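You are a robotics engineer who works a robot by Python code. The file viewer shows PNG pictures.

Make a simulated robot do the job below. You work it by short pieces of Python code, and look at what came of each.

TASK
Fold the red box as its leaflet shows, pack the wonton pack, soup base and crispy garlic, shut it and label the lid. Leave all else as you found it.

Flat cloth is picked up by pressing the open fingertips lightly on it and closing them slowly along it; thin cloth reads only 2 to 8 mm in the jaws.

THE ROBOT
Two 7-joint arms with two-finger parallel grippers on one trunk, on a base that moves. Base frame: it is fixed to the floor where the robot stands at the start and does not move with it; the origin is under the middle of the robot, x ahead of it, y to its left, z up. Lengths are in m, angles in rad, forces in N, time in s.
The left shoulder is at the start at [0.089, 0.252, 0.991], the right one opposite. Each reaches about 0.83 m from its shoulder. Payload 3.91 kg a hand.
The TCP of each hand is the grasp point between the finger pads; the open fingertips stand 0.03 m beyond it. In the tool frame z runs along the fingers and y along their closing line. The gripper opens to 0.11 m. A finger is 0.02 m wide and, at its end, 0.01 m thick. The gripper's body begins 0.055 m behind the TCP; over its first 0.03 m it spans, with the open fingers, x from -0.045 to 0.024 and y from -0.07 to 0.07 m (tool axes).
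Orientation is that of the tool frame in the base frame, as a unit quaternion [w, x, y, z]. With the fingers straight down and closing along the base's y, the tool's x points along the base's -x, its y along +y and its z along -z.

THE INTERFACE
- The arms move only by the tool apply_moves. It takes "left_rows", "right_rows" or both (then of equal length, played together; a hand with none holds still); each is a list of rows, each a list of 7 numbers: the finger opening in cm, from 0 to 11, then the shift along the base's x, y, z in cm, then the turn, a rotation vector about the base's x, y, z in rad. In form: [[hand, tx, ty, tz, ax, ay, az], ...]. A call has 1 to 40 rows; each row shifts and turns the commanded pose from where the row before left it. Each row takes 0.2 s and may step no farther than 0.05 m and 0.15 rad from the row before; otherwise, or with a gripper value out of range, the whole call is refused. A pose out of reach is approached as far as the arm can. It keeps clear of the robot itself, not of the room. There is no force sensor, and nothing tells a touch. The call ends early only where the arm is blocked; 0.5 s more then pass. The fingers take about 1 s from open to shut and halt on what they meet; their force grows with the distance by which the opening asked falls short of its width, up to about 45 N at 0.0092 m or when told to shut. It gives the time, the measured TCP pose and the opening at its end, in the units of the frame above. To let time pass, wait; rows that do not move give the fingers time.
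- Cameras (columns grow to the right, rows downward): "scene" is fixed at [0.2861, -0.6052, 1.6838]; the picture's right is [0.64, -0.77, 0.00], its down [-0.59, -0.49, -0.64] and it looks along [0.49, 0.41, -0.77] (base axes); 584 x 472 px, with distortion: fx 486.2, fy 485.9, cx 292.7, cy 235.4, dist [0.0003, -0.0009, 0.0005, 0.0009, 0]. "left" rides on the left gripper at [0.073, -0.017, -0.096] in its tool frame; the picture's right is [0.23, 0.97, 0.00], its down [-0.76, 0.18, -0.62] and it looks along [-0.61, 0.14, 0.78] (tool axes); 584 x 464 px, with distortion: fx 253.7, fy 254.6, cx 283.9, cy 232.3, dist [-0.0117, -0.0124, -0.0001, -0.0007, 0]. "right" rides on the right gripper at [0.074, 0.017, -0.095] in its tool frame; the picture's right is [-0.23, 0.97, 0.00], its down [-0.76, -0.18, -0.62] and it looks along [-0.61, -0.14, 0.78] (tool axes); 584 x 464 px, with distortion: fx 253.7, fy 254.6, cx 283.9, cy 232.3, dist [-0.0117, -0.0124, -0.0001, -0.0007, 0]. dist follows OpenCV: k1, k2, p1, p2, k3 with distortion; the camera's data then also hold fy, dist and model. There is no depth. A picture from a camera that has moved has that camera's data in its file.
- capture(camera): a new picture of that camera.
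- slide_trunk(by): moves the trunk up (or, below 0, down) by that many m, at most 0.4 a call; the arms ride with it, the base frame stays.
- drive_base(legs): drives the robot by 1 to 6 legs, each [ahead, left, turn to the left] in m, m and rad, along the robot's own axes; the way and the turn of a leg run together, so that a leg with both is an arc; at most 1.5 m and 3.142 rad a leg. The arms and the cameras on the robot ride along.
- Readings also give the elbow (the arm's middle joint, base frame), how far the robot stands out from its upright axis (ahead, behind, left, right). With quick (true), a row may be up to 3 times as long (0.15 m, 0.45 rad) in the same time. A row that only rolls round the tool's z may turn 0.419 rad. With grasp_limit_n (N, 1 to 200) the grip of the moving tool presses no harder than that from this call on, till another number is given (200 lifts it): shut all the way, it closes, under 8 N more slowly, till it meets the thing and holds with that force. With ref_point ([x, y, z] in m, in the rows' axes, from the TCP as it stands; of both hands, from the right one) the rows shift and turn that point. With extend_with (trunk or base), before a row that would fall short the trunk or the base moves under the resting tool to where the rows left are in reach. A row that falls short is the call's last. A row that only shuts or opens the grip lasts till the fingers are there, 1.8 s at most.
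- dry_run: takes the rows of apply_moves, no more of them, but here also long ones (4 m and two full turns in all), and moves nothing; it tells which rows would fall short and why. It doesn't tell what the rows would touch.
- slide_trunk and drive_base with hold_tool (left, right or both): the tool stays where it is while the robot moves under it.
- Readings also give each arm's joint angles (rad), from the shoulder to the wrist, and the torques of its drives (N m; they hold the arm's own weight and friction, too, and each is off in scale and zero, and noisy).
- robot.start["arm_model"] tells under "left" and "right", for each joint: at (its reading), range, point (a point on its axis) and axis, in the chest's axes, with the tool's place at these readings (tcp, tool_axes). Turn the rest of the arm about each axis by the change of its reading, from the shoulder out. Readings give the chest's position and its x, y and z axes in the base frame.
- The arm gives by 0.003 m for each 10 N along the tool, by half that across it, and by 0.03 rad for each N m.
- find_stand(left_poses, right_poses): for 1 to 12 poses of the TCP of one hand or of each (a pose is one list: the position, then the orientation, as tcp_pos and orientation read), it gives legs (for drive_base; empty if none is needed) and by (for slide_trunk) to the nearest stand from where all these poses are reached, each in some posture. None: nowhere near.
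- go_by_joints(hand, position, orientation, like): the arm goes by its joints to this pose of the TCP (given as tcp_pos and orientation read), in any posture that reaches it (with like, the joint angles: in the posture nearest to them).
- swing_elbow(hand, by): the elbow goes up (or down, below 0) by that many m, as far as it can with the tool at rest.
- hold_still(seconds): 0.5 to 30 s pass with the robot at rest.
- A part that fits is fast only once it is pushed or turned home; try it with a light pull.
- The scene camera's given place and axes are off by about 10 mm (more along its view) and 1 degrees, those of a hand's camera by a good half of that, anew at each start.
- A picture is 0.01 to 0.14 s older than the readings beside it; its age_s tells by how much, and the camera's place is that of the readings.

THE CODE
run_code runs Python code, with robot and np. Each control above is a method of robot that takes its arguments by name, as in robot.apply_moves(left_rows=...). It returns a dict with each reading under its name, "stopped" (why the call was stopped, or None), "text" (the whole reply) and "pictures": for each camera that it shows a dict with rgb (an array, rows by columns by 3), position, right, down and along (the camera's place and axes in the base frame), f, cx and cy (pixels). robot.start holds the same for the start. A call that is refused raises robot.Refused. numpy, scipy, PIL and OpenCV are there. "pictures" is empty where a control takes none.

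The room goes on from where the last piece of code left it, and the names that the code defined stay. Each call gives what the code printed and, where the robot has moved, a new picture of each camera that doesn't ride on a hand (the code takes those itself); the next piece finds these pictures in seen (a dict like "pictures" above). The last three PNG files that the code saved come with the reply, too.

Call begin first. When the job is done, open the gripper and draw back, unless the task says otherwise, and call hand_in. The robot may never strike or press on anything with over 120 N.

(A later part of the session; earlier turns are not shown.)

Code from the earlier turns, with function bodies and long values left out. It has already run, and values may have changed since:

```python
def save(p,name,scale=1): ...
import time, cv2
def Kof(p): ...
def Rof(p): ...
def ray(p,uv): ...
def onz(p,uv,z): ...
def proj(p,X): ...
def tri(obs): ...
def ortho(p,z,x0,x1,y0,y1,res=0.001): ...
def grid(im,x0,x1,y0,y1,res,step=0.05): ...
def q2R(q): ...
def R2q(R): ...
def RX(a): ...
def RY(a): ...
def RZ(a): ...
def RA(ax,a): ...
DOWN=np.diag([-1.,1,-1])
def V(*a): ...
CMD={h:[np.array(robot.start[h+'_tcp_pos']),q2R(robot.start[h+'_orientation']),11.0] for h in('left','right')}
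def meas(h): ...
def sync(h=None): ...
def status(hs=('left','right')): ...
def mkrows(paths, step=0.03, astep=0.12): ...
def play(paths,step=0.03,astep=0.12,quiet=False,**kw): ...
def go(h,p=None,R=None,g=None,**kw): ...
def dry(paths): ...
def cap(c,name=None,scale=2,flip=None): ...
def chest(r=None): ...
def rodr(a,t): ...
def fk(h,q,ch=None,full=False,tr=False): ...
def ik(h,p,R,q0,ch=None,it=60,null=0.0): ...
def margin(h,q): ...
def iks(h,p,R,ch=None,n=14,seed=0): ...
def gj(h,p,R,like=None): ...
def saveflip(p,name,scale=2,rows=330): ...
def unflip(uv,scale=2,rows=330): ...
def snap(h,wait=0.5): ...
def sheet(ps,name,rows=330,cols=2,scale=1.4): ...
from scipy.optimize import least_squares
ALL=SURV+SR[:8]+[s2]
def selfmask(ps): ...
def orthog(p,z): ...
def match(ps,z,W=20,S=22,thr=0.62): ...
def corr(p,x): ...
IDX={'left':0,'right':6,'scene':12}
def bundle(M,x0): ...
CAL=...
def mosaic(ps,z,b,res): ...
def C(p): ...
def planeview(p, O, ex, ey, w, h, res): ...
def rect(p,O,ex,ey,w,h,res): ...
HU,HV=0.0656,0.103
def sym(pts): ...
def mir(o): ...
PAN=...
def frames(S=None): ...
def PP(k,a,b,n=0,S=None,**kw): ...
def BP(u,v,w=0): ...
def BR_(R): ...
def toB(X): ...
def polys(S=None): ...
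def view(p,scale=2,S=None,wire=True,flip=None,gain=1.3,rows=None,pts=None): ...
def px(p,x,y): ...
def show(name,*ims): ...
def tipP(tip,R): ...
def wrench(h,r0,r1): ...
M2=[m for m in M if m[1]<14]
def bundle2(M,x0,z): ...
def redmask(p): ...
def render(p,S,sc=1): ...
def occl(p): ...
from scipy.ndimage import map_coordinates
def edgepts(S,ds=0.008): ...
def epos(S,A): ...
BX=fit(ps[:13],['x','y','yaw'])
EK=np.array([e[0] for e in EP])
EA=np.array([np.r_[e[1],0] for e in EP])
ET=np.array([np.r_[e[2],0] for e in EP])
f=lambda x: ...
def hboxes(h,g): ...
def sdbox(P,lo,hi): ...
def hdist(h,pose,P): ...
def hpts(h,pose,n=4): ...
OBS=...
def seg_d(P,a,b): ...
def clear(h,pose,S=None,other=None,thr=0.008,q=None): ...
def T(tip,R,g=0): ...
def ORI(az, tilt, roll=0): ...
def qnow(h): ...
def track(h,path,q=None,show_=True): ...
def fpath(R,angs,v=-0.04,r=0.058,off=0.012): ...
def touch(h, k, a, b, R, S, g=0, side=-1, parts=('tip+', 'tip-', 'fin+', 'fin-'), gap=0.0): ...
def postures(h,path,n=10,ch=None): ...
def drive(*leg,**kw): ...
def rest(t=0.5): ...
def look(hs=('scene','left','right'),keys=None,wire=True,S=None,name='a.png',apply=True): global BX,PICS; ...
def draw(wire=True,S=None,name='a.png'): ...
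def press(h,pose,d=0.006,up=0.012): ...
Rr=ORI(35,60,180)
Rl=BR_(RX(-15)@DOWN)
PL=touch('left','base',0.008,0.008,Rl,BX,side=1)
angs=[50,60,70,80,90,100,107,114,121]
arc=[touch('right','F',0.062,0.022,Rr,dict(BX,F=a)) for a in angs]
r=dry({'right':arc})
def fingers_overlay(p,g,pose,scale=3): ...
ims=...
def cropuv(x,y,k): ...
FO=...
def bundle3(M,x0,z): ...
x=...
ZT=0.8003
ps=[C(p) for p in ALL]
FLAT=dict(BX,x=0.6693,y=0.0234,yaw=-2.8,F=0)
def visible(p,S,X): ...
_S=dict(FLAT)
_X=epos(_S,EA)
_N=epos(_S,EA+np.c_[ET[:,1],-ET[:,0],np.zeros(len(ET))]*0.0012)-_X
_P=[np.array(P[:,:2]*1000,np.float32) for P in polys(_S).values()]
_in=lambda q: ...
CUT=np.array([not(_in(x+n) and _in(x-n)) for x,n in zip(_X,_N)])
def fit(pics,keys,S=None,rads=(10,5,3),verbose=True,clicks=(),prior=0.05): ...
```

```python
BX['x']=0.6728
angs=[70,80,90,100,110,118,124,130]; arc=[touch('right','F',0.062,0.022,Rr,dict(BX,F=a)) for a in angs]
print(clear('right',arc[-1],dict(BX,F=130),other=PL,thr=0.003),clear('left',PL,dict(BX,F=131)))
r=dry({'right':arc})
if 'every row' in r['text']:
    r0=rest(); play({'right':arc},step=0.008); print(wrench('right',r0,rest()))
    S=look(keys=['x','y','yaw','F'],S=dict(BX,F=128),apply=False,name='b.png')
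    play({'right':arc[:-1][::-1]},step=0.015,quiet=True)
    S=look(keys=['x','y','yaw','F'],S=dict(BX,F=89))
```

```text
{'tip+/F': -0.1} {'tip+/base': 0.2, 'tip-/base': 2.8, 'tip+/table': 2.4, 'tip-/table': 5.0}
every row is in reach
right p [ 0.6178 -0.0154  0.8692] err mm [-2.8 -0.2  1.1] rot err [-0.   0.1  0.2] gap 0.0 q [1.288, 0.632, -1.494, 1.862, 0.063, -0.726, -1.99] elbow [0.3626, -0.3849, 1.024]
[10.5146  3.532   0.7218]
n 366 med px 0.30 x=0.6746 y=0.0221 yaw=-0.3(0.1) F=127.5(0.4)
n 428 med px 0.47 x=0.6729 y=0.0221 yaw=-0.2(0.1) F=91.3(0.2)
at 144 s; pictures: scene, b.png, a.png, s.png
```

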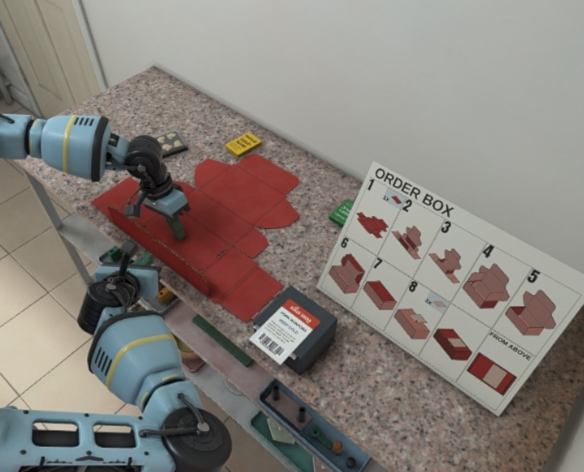

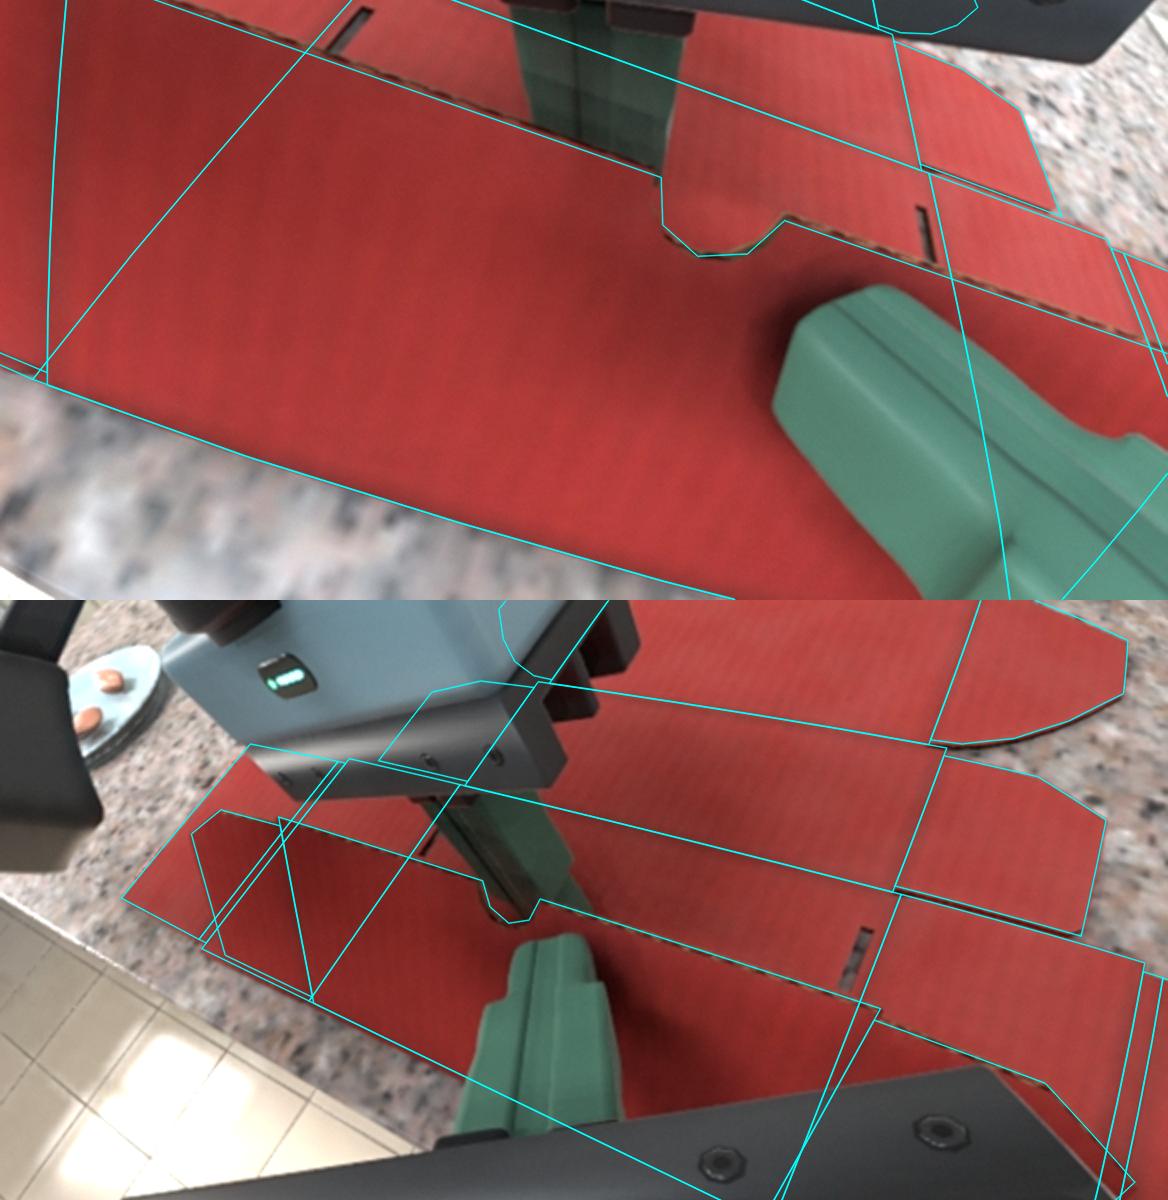

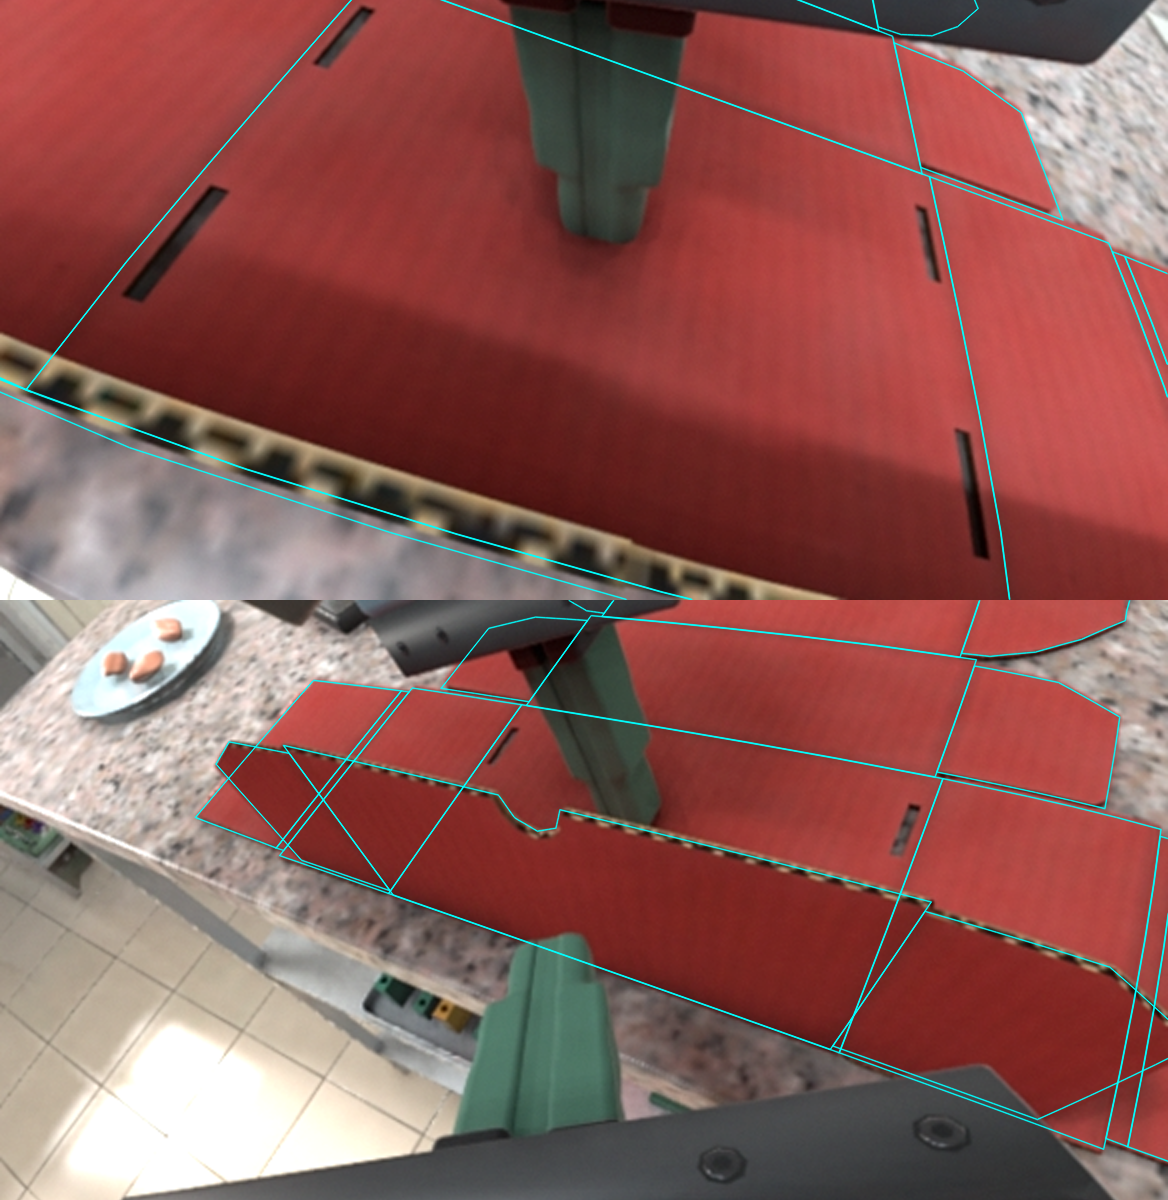

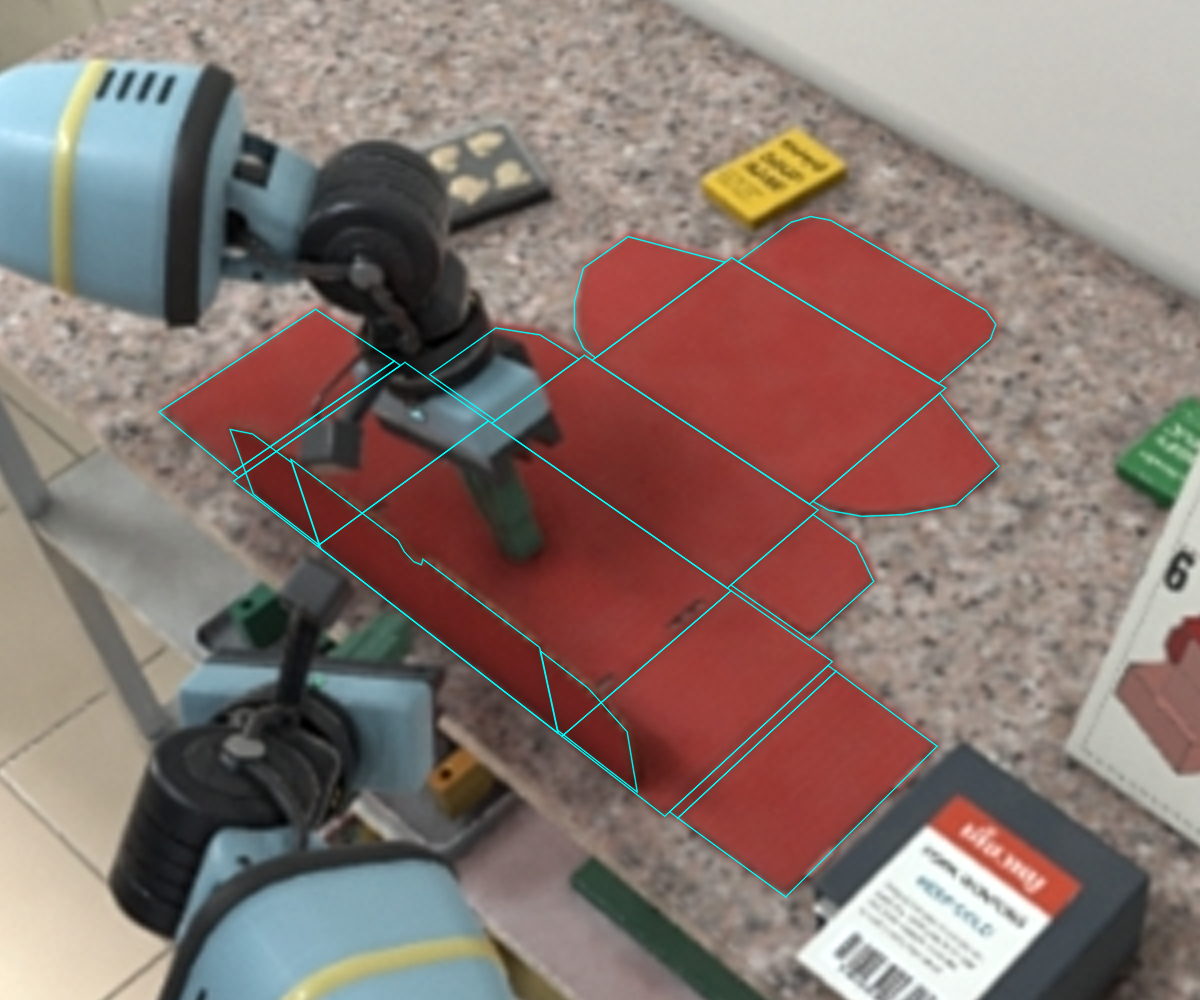

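```python
go('left',CMD['left'][0]+V(0,0,0.14),quiet=True)
go('left',V(0.60,0.30,1.03),DOWN,quiet=True)
go('right',V(0.52,-0.12,1.02),quiet=True)
q,e=ik('right',V(0.50,-0.16,1.04),RZ(-90)@DOWN,[2,0.7,-1.6,2,-1.5,1.5,-0.3],null=0.2); print(q,e)
gj('right',V(0.50,-0.16,1.04),RZ(-90)@DOWN,q)
drive(0.15,0,0)
Rp=BR_(RX(15)@RZ(-90)@DOWN)
print(Rp)
PG_=T(PP('F',0.035,0),Rp,3)
print(clear('right',PG_))
path=[(PG_[0]+V(0,0,0.08),Rp,3),PG_,(PG_[0]+V(0,0,0.14),Rp,0)]
dry({'right':path})
Rl=ORI(-90,86,180); print(Rl)
lp=[T(BP(0.15,0.2,0.09),Rl),T(BP(0.15,0.083,0.09),Rl),T(BP(0.09,0.083,0.13),Rl),T(BP(0.0,0.083,0.11),Rl)]
res=postures('left',lp)
```

```text
[ 2.1097  0.8422 -1.6664  2.0953 -1.4458  1.5456 -0.3278] 2.0530591023562358e-05
right p [ 0.5014 -0.1601  1.0402] err mm [ 1.4 -0.1  0.2] rot err [0.1 0.1 0.2] gap 0.0 q [2.075, 0.843, -1.618, 2.094, -1.454, 1.574, -0.325] elbow [0.3747, -0.4418, 1.2272]
None [0.24, 0.0398, -0.005] [0.2663, 0.0394, 1.1991]
[[ 0.0034  1.      0.0009]
 [ 0.9659 -0.0035  0.2588]
 [ 0.2588  0.     -0.9659]]
{}
every row is in reach
[[-0.0002 -1.     -0.0035]
 [-0.0698  0.0035 -0.9976]
 [ 0.9976  0.     -0.0698]]
   m 0.53 [ 1.35  0.52 -1.26  0.61 -0.34  1.48 -1.97] elb [0.54 0.43 1.03] end [ 1.02  0.83 -1.14  1.68 -0.5   0.79 -1.8 ]
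   m 0.43 [ 1.2   0.43 -0.65  0.61 -0.87  1.58 -1.83] elb [0.53 0.41 1.  ] end [ 0.76  0.68 -0.72  1.68 -0.88  0.96 -1.54]
   m 0.31 [ 1.15  0.32 -0.22  0.61  1.87 -1.7   1.38] elb [0.53 0.39 0.99] end [ 0.57  0.39 -0.3   1.68  1.88 -1.27  1.79]
at 157 s; pictures: scene
```

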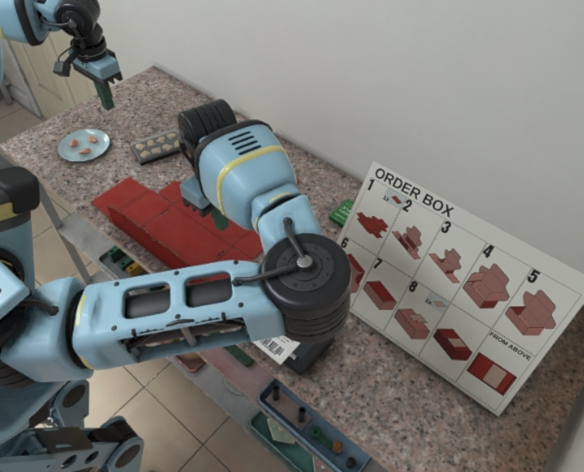

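```python
P0=T(BP(0.12,0.2,0.22),Rl)
q,e=ik('left',P0[0],Rl,[1.35,0.52,-1.26,0.8,-0.34,1.48,-1.97],null=0.1); print(q,e)
gj('left',P0[0],Rl,q)
go('right',PG_[0]+V(0,0,0.06),Rp,3)
S=look(keys=['x','y','yaw','F'])
PG_=T(PP('F',0.035,0),Rp,3)
```

```text
[ 1.3848  0.8436 -1.1412  1.2588 -0.3737  1.2117 -1.655 ] 6.064956547119921e-06
left p [0.7933 0.2523 1.0223] err mm [-0.5  0.7 -0.1] rot err [ 0.2  0.2 -0.2] gap 0.0 q [1.375, 0.84, -1.115, 1.257, -0.394, 1.222, -1.639] elbow [0.4998, 0.5199, 1.074]
right p [0.6082 0.0141 0.9251] err mm [ 0.1 -0.5 -0.4] rot err [-0.4  0.2 -0. ] gap 0.0306 q [1.784, 0.476, -1.677, 2.065, -1.777, 1.225, 0.037] elbow [0.5897, -0.3387, 1.1447]
n 242 med px 0.45 x=0.6732 y=0.0249 yaw=-0.6(0.1) F=91.8(0.3)
at 162 s; pictures: scene, a.png, s.png
```

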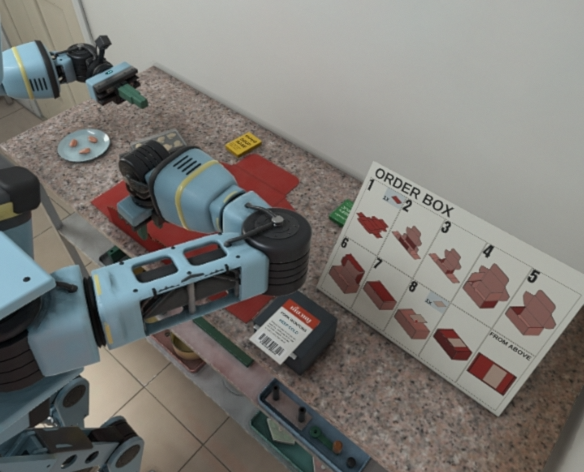

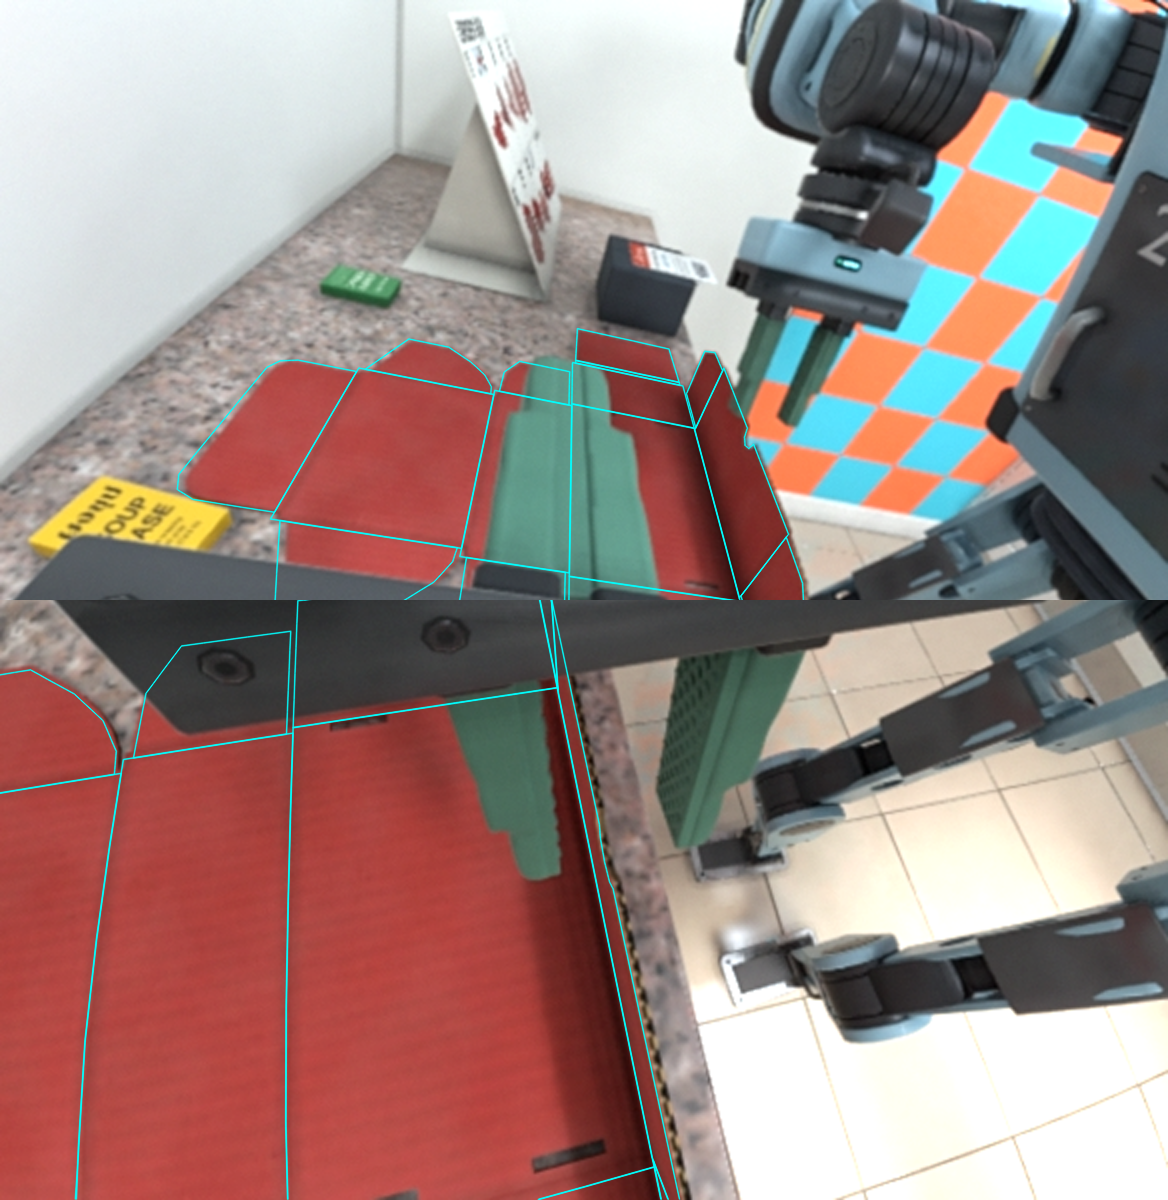

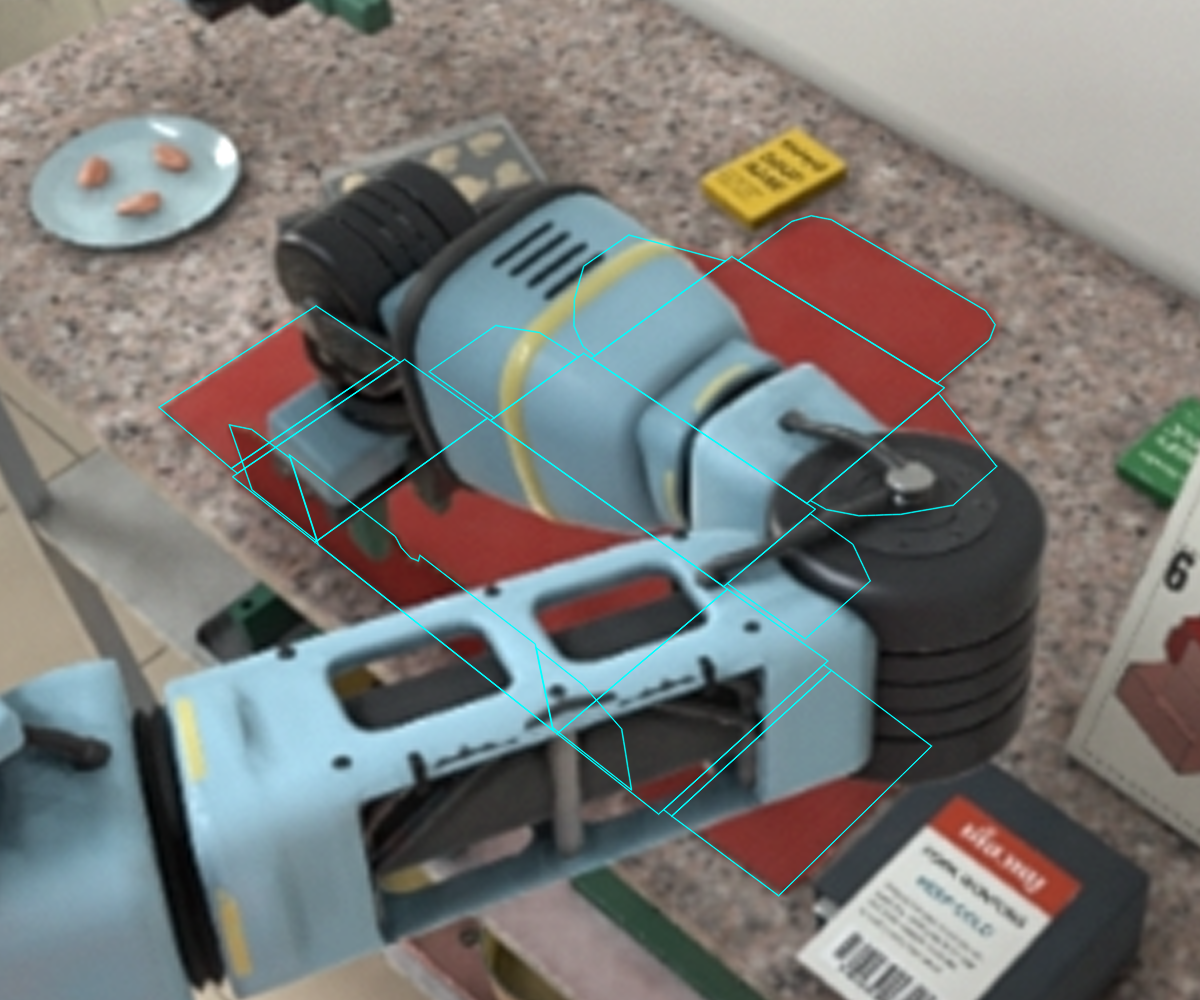

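```python
go('right',PG_[0],Rp,3,quiet=True)
go('right',g=0); rest(); status(['right'])
S0=dict(BX)
def rotabout(pose,c,R): return (c+R@(pose[0]-c),R@pose[1],pose[2])
PGc=(PG_[0],Rp,0)
vax=RZ(BX['yaw'])@V(0,1,0); cF=BP(-HU,0,0.001)
def carried(up,tilt): 
    P=rotabout(PGc,cF,RA(vax,-tilt)); return (P[0]+V(0,0,up),P[1],0)
play({'right':[carried(0.02,5),carried(0.05,12)]},step=0.01,astep=0.05)
S=look(keys=['x','y','z','yaw','pitch','roll','F','B','lid'],S=dict(BX,z=BX['z']+0.05+0.005,pitch=-4,F=98,B=-3),apply=False)
```

```text
right p [0.6104 0.0172 0.8664] err mm [ 1.8 -0.7  0.9] rot err [-0.3  0.3  0.2] gap 0.0023 q [1.686, 0.45, -1.756, 1.991, -1.899, 1.145, 0.019] elbow [0.5866, -0.3308, 1.1133]
right p [0.6105 0.0172 0.8664] err mm [ 1.9 -0.7  0.9] rot err [-0.3  0.3  0.2] gap 0.0024 q [1.686, 0.45, -1.756, 1.991, -1.899, 1.145, 0.019] elbow [0.5866, -0.3308, 1.1133]
right p [0.5955 0.0167 0.9153] err mm [ 0.2 -1.3  1. ] rot err [-0.1 -0.  -0.1] gap 0.0024 q [1.778, 0.457, -1.754, 2.21, -2.1, 1.248, 0.243] elbow [0.5923, -0.3321, 1.1399]
n 70 med px 0.30 x=0.6769 y=0.0222 z=0.8576 yaw=-0.4(0.2) pitch=-7.0(2.2) roll=-0.1(0.3) F=79.7(2.4) B=-6.4(6.0) lid=19.0(6.1)
at 166 s; pictures: scene, a.png, s.png
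```

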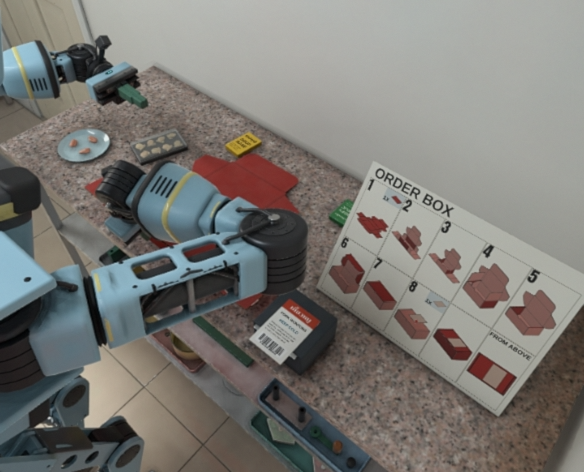

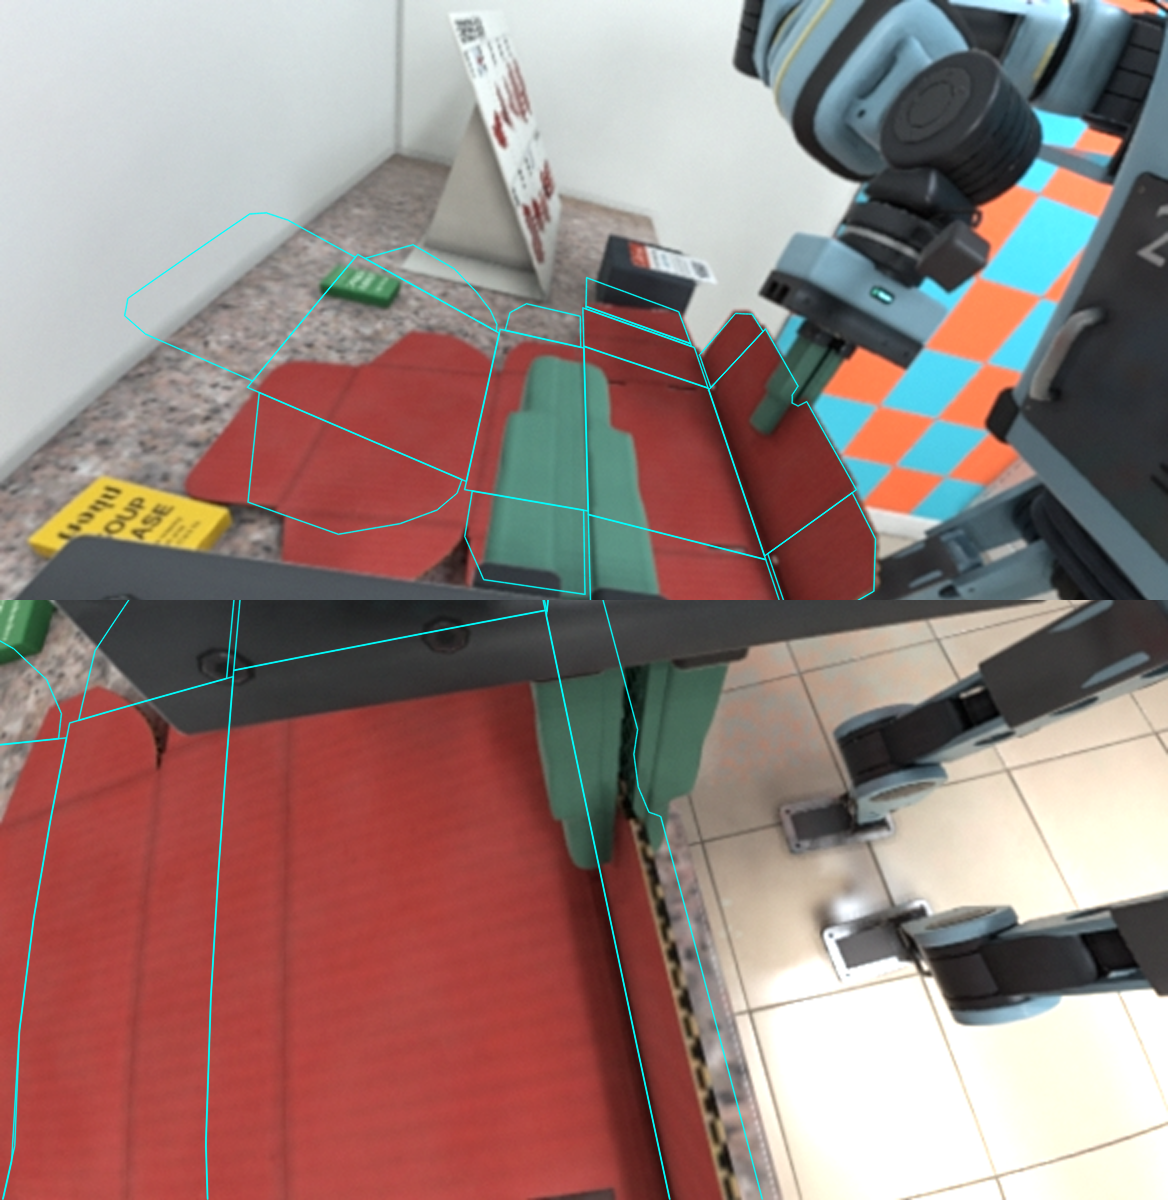

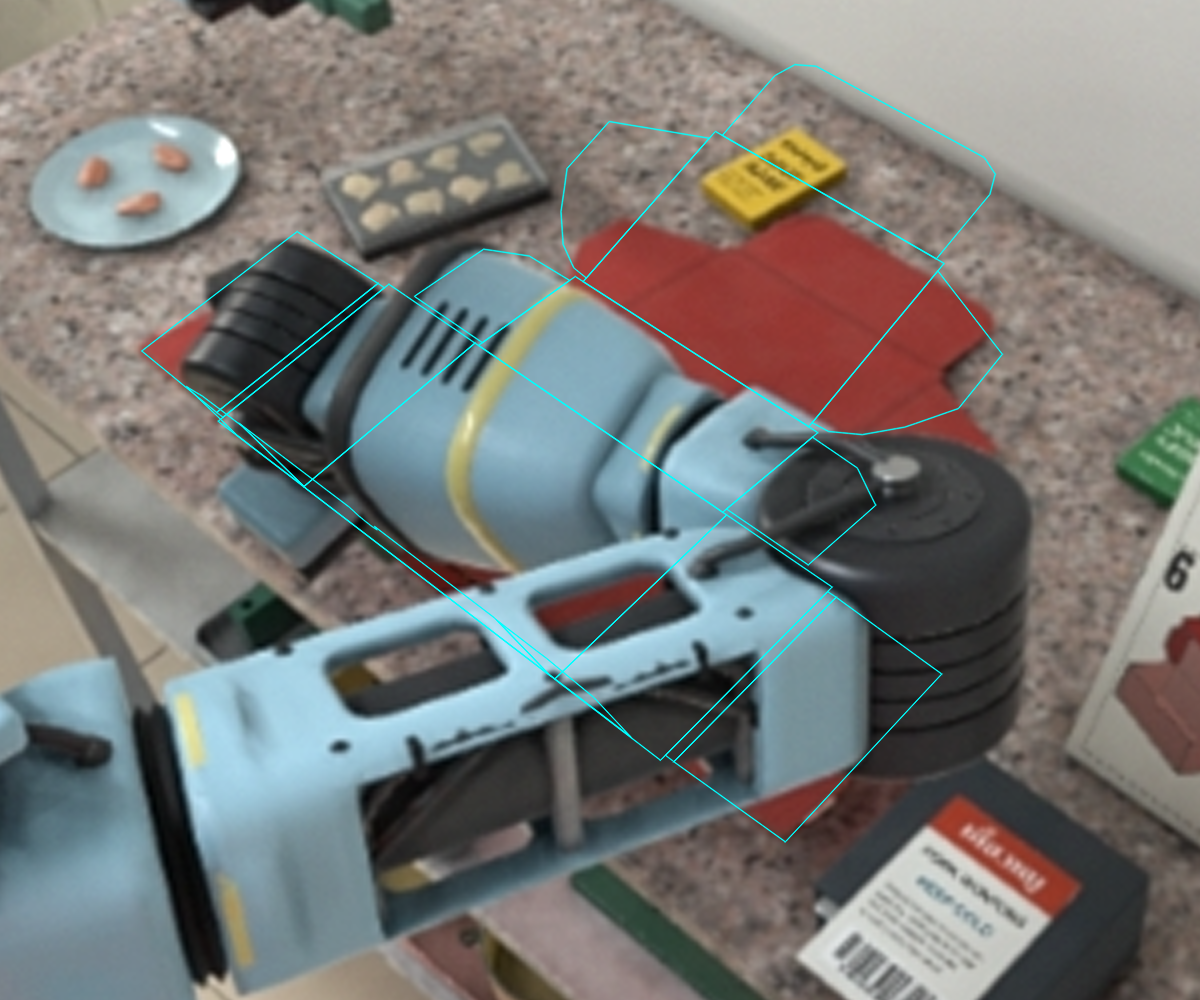

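```python
S=fit(list(PICS.values()),['x','y','z','yaw','pitch','roll','F','B','lid'],dict(BX,z=BX['z']+0.047,pitch=3,F=76,B=-4,lid=-2),rads=(16,10,6,3))
print(toB(PP('T',0.071,0,S=S)),toB(PP('lid',0.04,0.09,S=S)))
draw(S=S)
```

```text
n 206 med px 0.53 x=0.6739 y=0.0258 z=0.8434 yaw=-0.6(0.1) pitch=6.8(0.7) roll=0.8(0.2) F=73.0(0.9) B=-0.2(1.9) lid=-1.0(1.6)
[ 0.3389  0.0012 -0.0017] [0.1825 0.091  0.0216]
at 166 s; pictures: a.png, s.png
```

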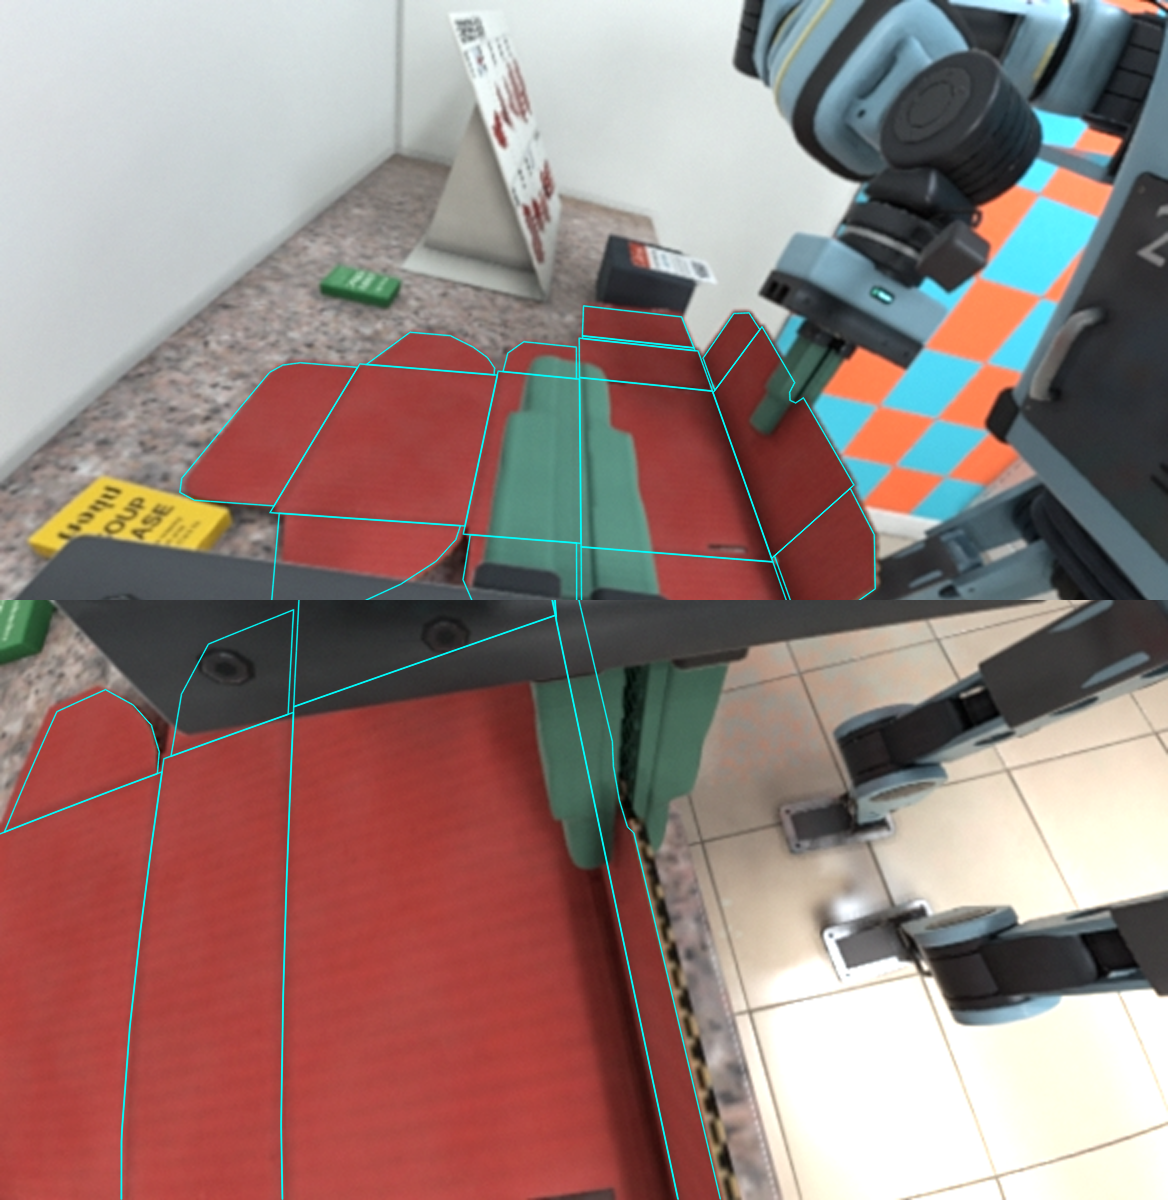

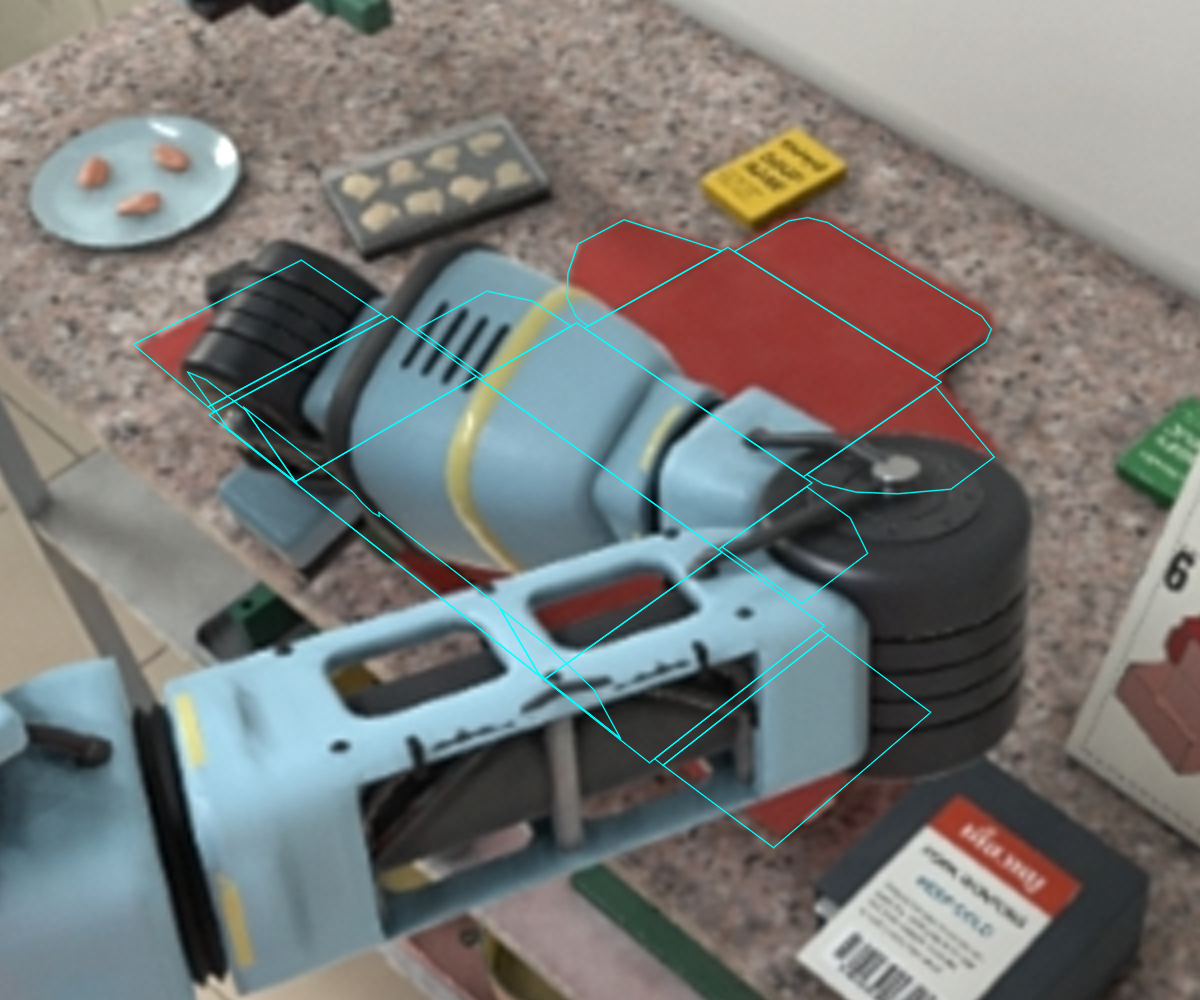

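```python
SF=dict(S0); oF,RF=frames(SF)['F']; GRIP=((PGc[0]-oF)@RF,RF.T@PGc[1])
def held(S): o,R=frames(S)['F']; return (o+R@GRIP[0],R@GRIP[1],0)
def tilted(pitch,Fa):
    S=dict(S0,pitch=pitch,F=Fa); d=BP(0.338,0,0.0012)-PP('T',0.071,0,S=S); S['x']+=d[0];S['y']+=d[1];S['z']+=d[2]; return S
seq=[tilted(p,f) for p,f in [(10,78),(15,82),(20,85),(24,86),(28,86)]]
path=[held(S) for S in seq]
print(path[0][0]-CMD['right'][0],path[-1][0])
Rl=ORI(-90,80,180)
lin=[T(BP(0.145,0.19,0.15),Rl),T(BP(0.145,0.19,0.05),Rl),T(BP(0.145,0.082,0.048),Rl)]
for P in lin: print(clear('left',P,seq[-1],other=path[-1],thr=0.015))
r=dry({'right':path}); dry({'left':lin})
if 'every row' in r['text']:
    play({'right':path},step=0.015,astep=0.05)
    S=look(keys=['x','y','z','yaw','pitch','roll','F','B','lid'],S=seq[-1],apply=False)
    for P in lin: print(clear('left',P,S,other=path[-1],thr=0.015))
```

```text
[ 0.0121 -0.0001  0.0217] [0.6772 0.0171 1.0513]
{}
{'joint/plate': 14.7}
{'body/BL': 14.3, 'body/DL': 8.8, 'joint/Li': 11.5}
every row is in reach
every row is in reach
right p [0.6786 0.0162 1.0518] err mm [ 1.4 -0.9  0.5] rot err [ 0. -0. -0.] gap 0.0024 q [1.913, 0.367, -1.457, 1.56, -1.136, 1.559, -0.305] elbow [0.6067, -0.3066, 1.1919]
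n 246 med px 0.33 x=0.7114 y=0.0222 z=0.9581 yaw=-0.5(0.2) pitch=30.5(0.5) roll=0.7(0.2) F=81.9(0.7) B=2.3(1.3) lid=0.8(1.1)
{}
{'joint/plate': 14.7}
{'body/BL': 10.4, 'body/DL': 11.5, 'joint/Li': 9.0}
at 170 s; pictures: scene, a.png, s.png
```

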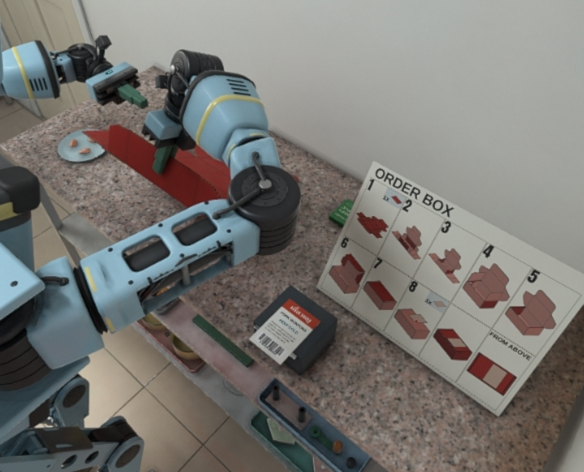

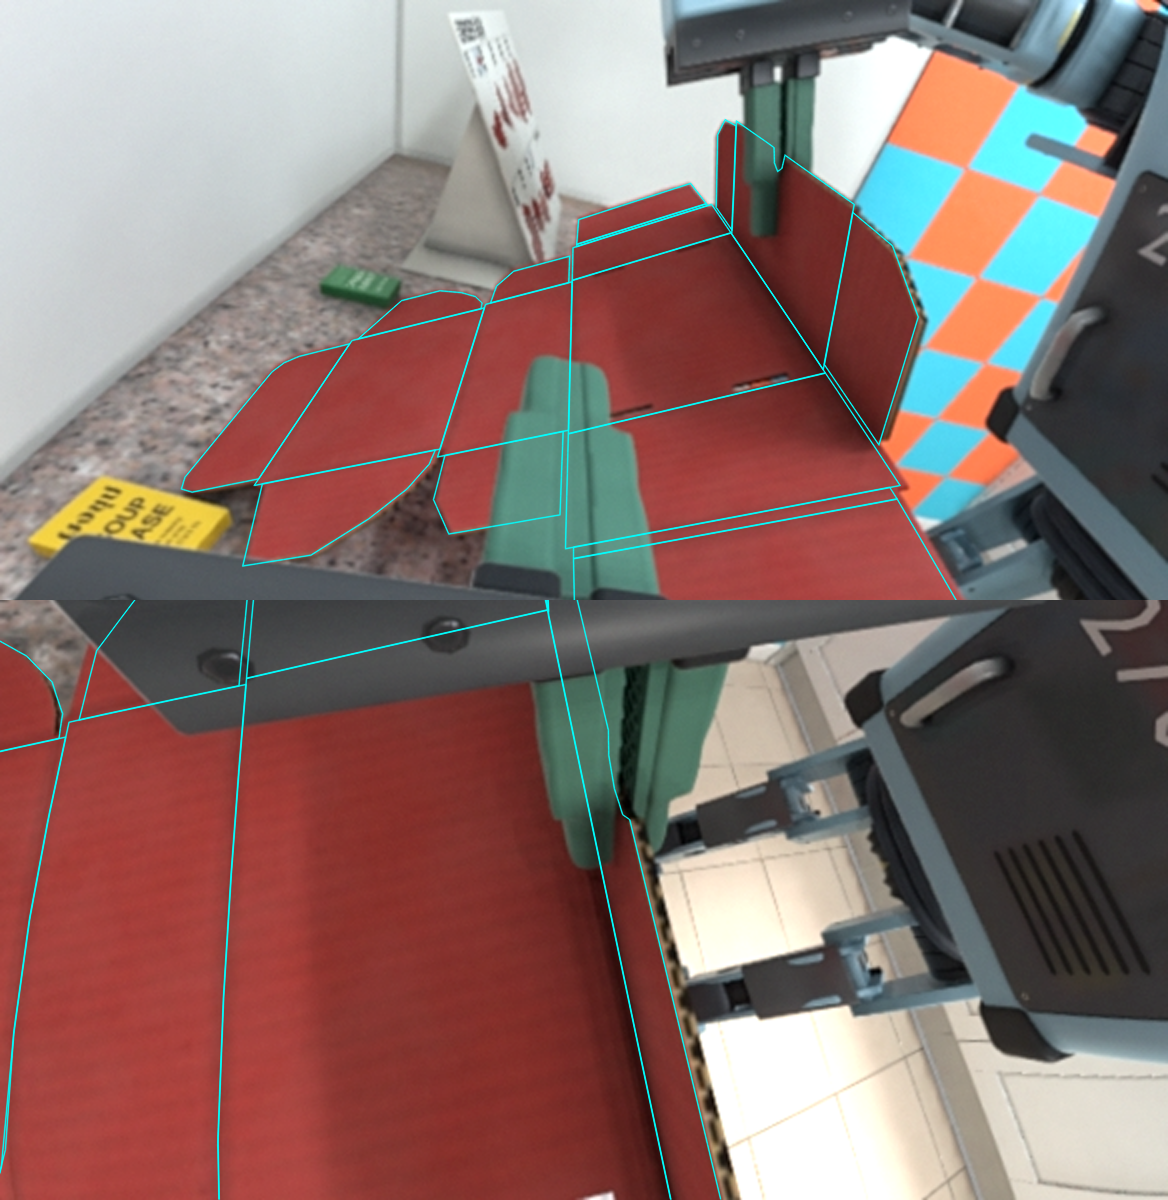

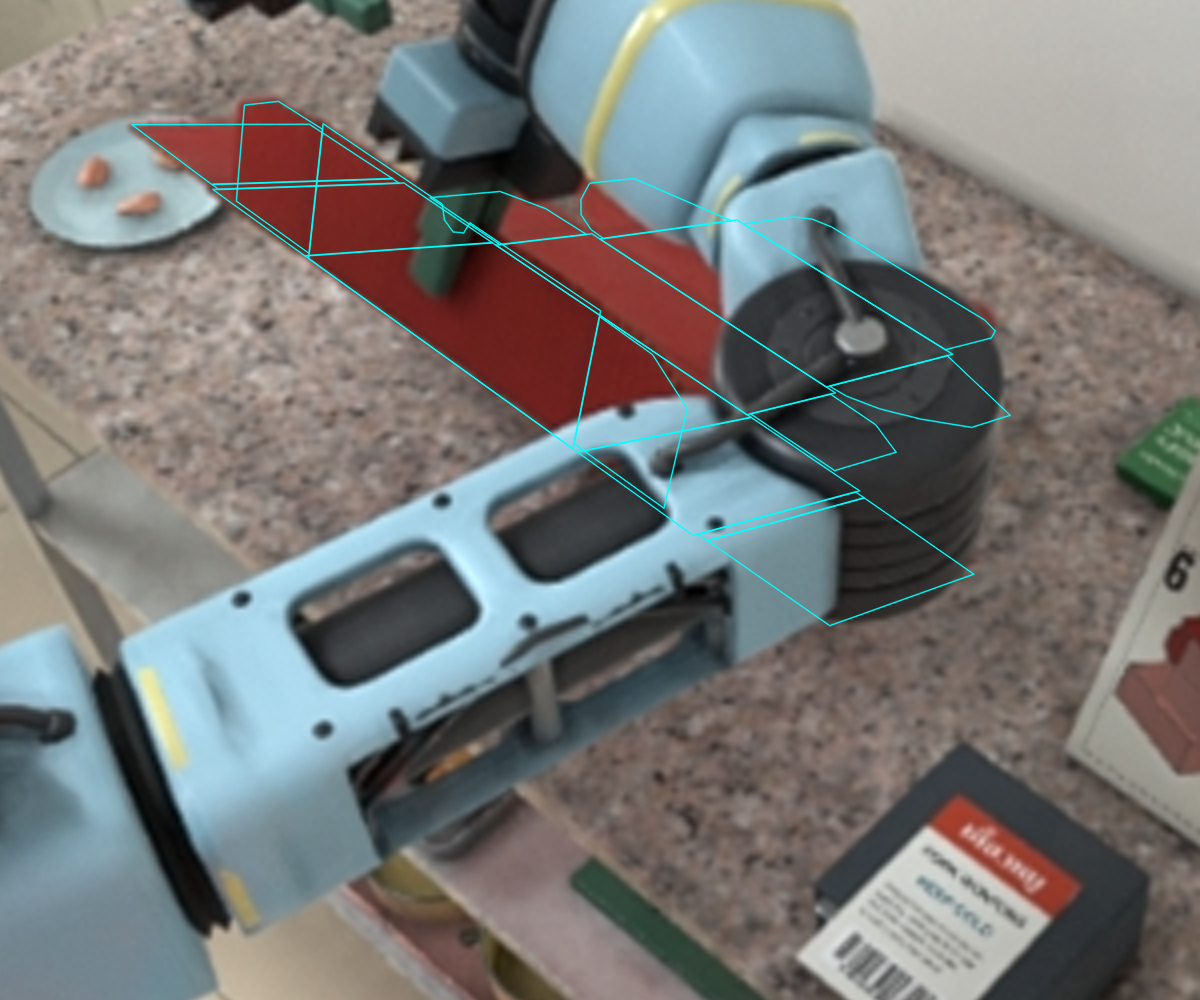

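```python
def checkpath(h,path,S,other=None,thr=0.012,step=0.02):
    rows,poses=mkrows({h:path},step,0.15); q=qnow(h); worst={}
    for i,P in enumerate(poses[h]):
        q,e=ik(h,P[0],P[1],q,it=12,null=0.15)
        for k,v in clear(h,P,S,other,thr,q).items():
            if k not in worst or v<worst[k][0]: worst[k]=(v,i)
    print(h,len(poses[h]),'steps; nearest:',worst); return worst
OBS['wonton']=((0.785,0.25,ZT),(0.945,0.375,0.822))
ST1=S
lin=[T(BP(0.165,0.19,0.2),Rl),T(BP(0.165,0.19,0.05),Rl),T(BP(0.155,0.18,0.045),Rl),T(BP(0.155,0.082,0.043),Rl)]
w=checkpath('left',lin,S,CMD['right'])
r=dry({'left':lin})
if 'every row' in r['text'] and min([v[0] for v in w.values()]+[99])>3:
    play({'left':lin},step=0.02)
    S=look(keys=['x','y','z','yaw','pitch','roll'],S=ST1,apply=False)
```

```text
left 17 steps; nearest: {'sbox/wonton': (-6.5, 13), 'fore/plate': (4.7, 11), 'fore/wonton': (1.5, 16), 'joint/wonton': (8.2, 16), 'wrist/wonton': (11.8, 15), 'body/DL': (5.5, 16), 'fore/Li': (-4.9, 16)}
left hand would fall short: row 2 (row 2: the arm is stretched; short by 0.011 m and 0.0 rad; another posture of the arm reaches the last pose; with extend_with the robot looks for a place from which the rows are in reach)
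at 170 s; pictures: scene
```

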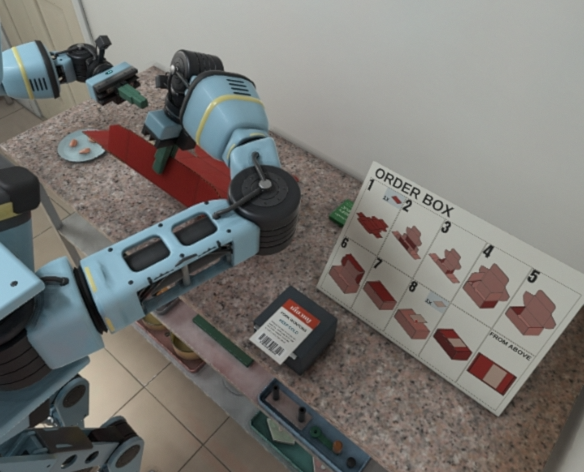

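```python
oF,RF=frames(ST1)['F']; GRIP=((CMD['right'][0]-oF)@RF,RF.T@CMD['right'][1])
def tilted(pitch,Fa,du=0):
    S=dict(ST1,pitch=pitch,F=Fa); d=BP(0.338+du,0,0.0012)-PP('T',0.071,0,S=S); S['x']+=d[0];S['y']+=d[1];S['z']+=d[2]; return S
S2=tilted(41,82,-0.035)
Rl=ORI(-90,83,180)
lin=[T(BP(0.15,0.185,0.21),Rl),T(BP(0.15,0.185,0.085),Rl),T(BP(0.145,0.17,0.075),Rl),T(BP(0.145,0.082,0.072),Rl)]
w=checkpath('left',lin,S2,held(S2),thr=0.02)
print(clear('left',CMD['left'],S2,held(S2),thr=0.02))
dry({'left':lin}); dry({'right':[held(S2)]})
```

```text
left 15 steps; nearest: {'body/Li': (9.7, 5), 'sbox/wonton': (18.2, 11), 'fin-/DL': (18.2, 14), 'fore/wonton': (19.1, 14), 'body/DL': (4.2, 14)}
{}
every row is in reach
every row is in reach
at 170 s; pictures: scene
```

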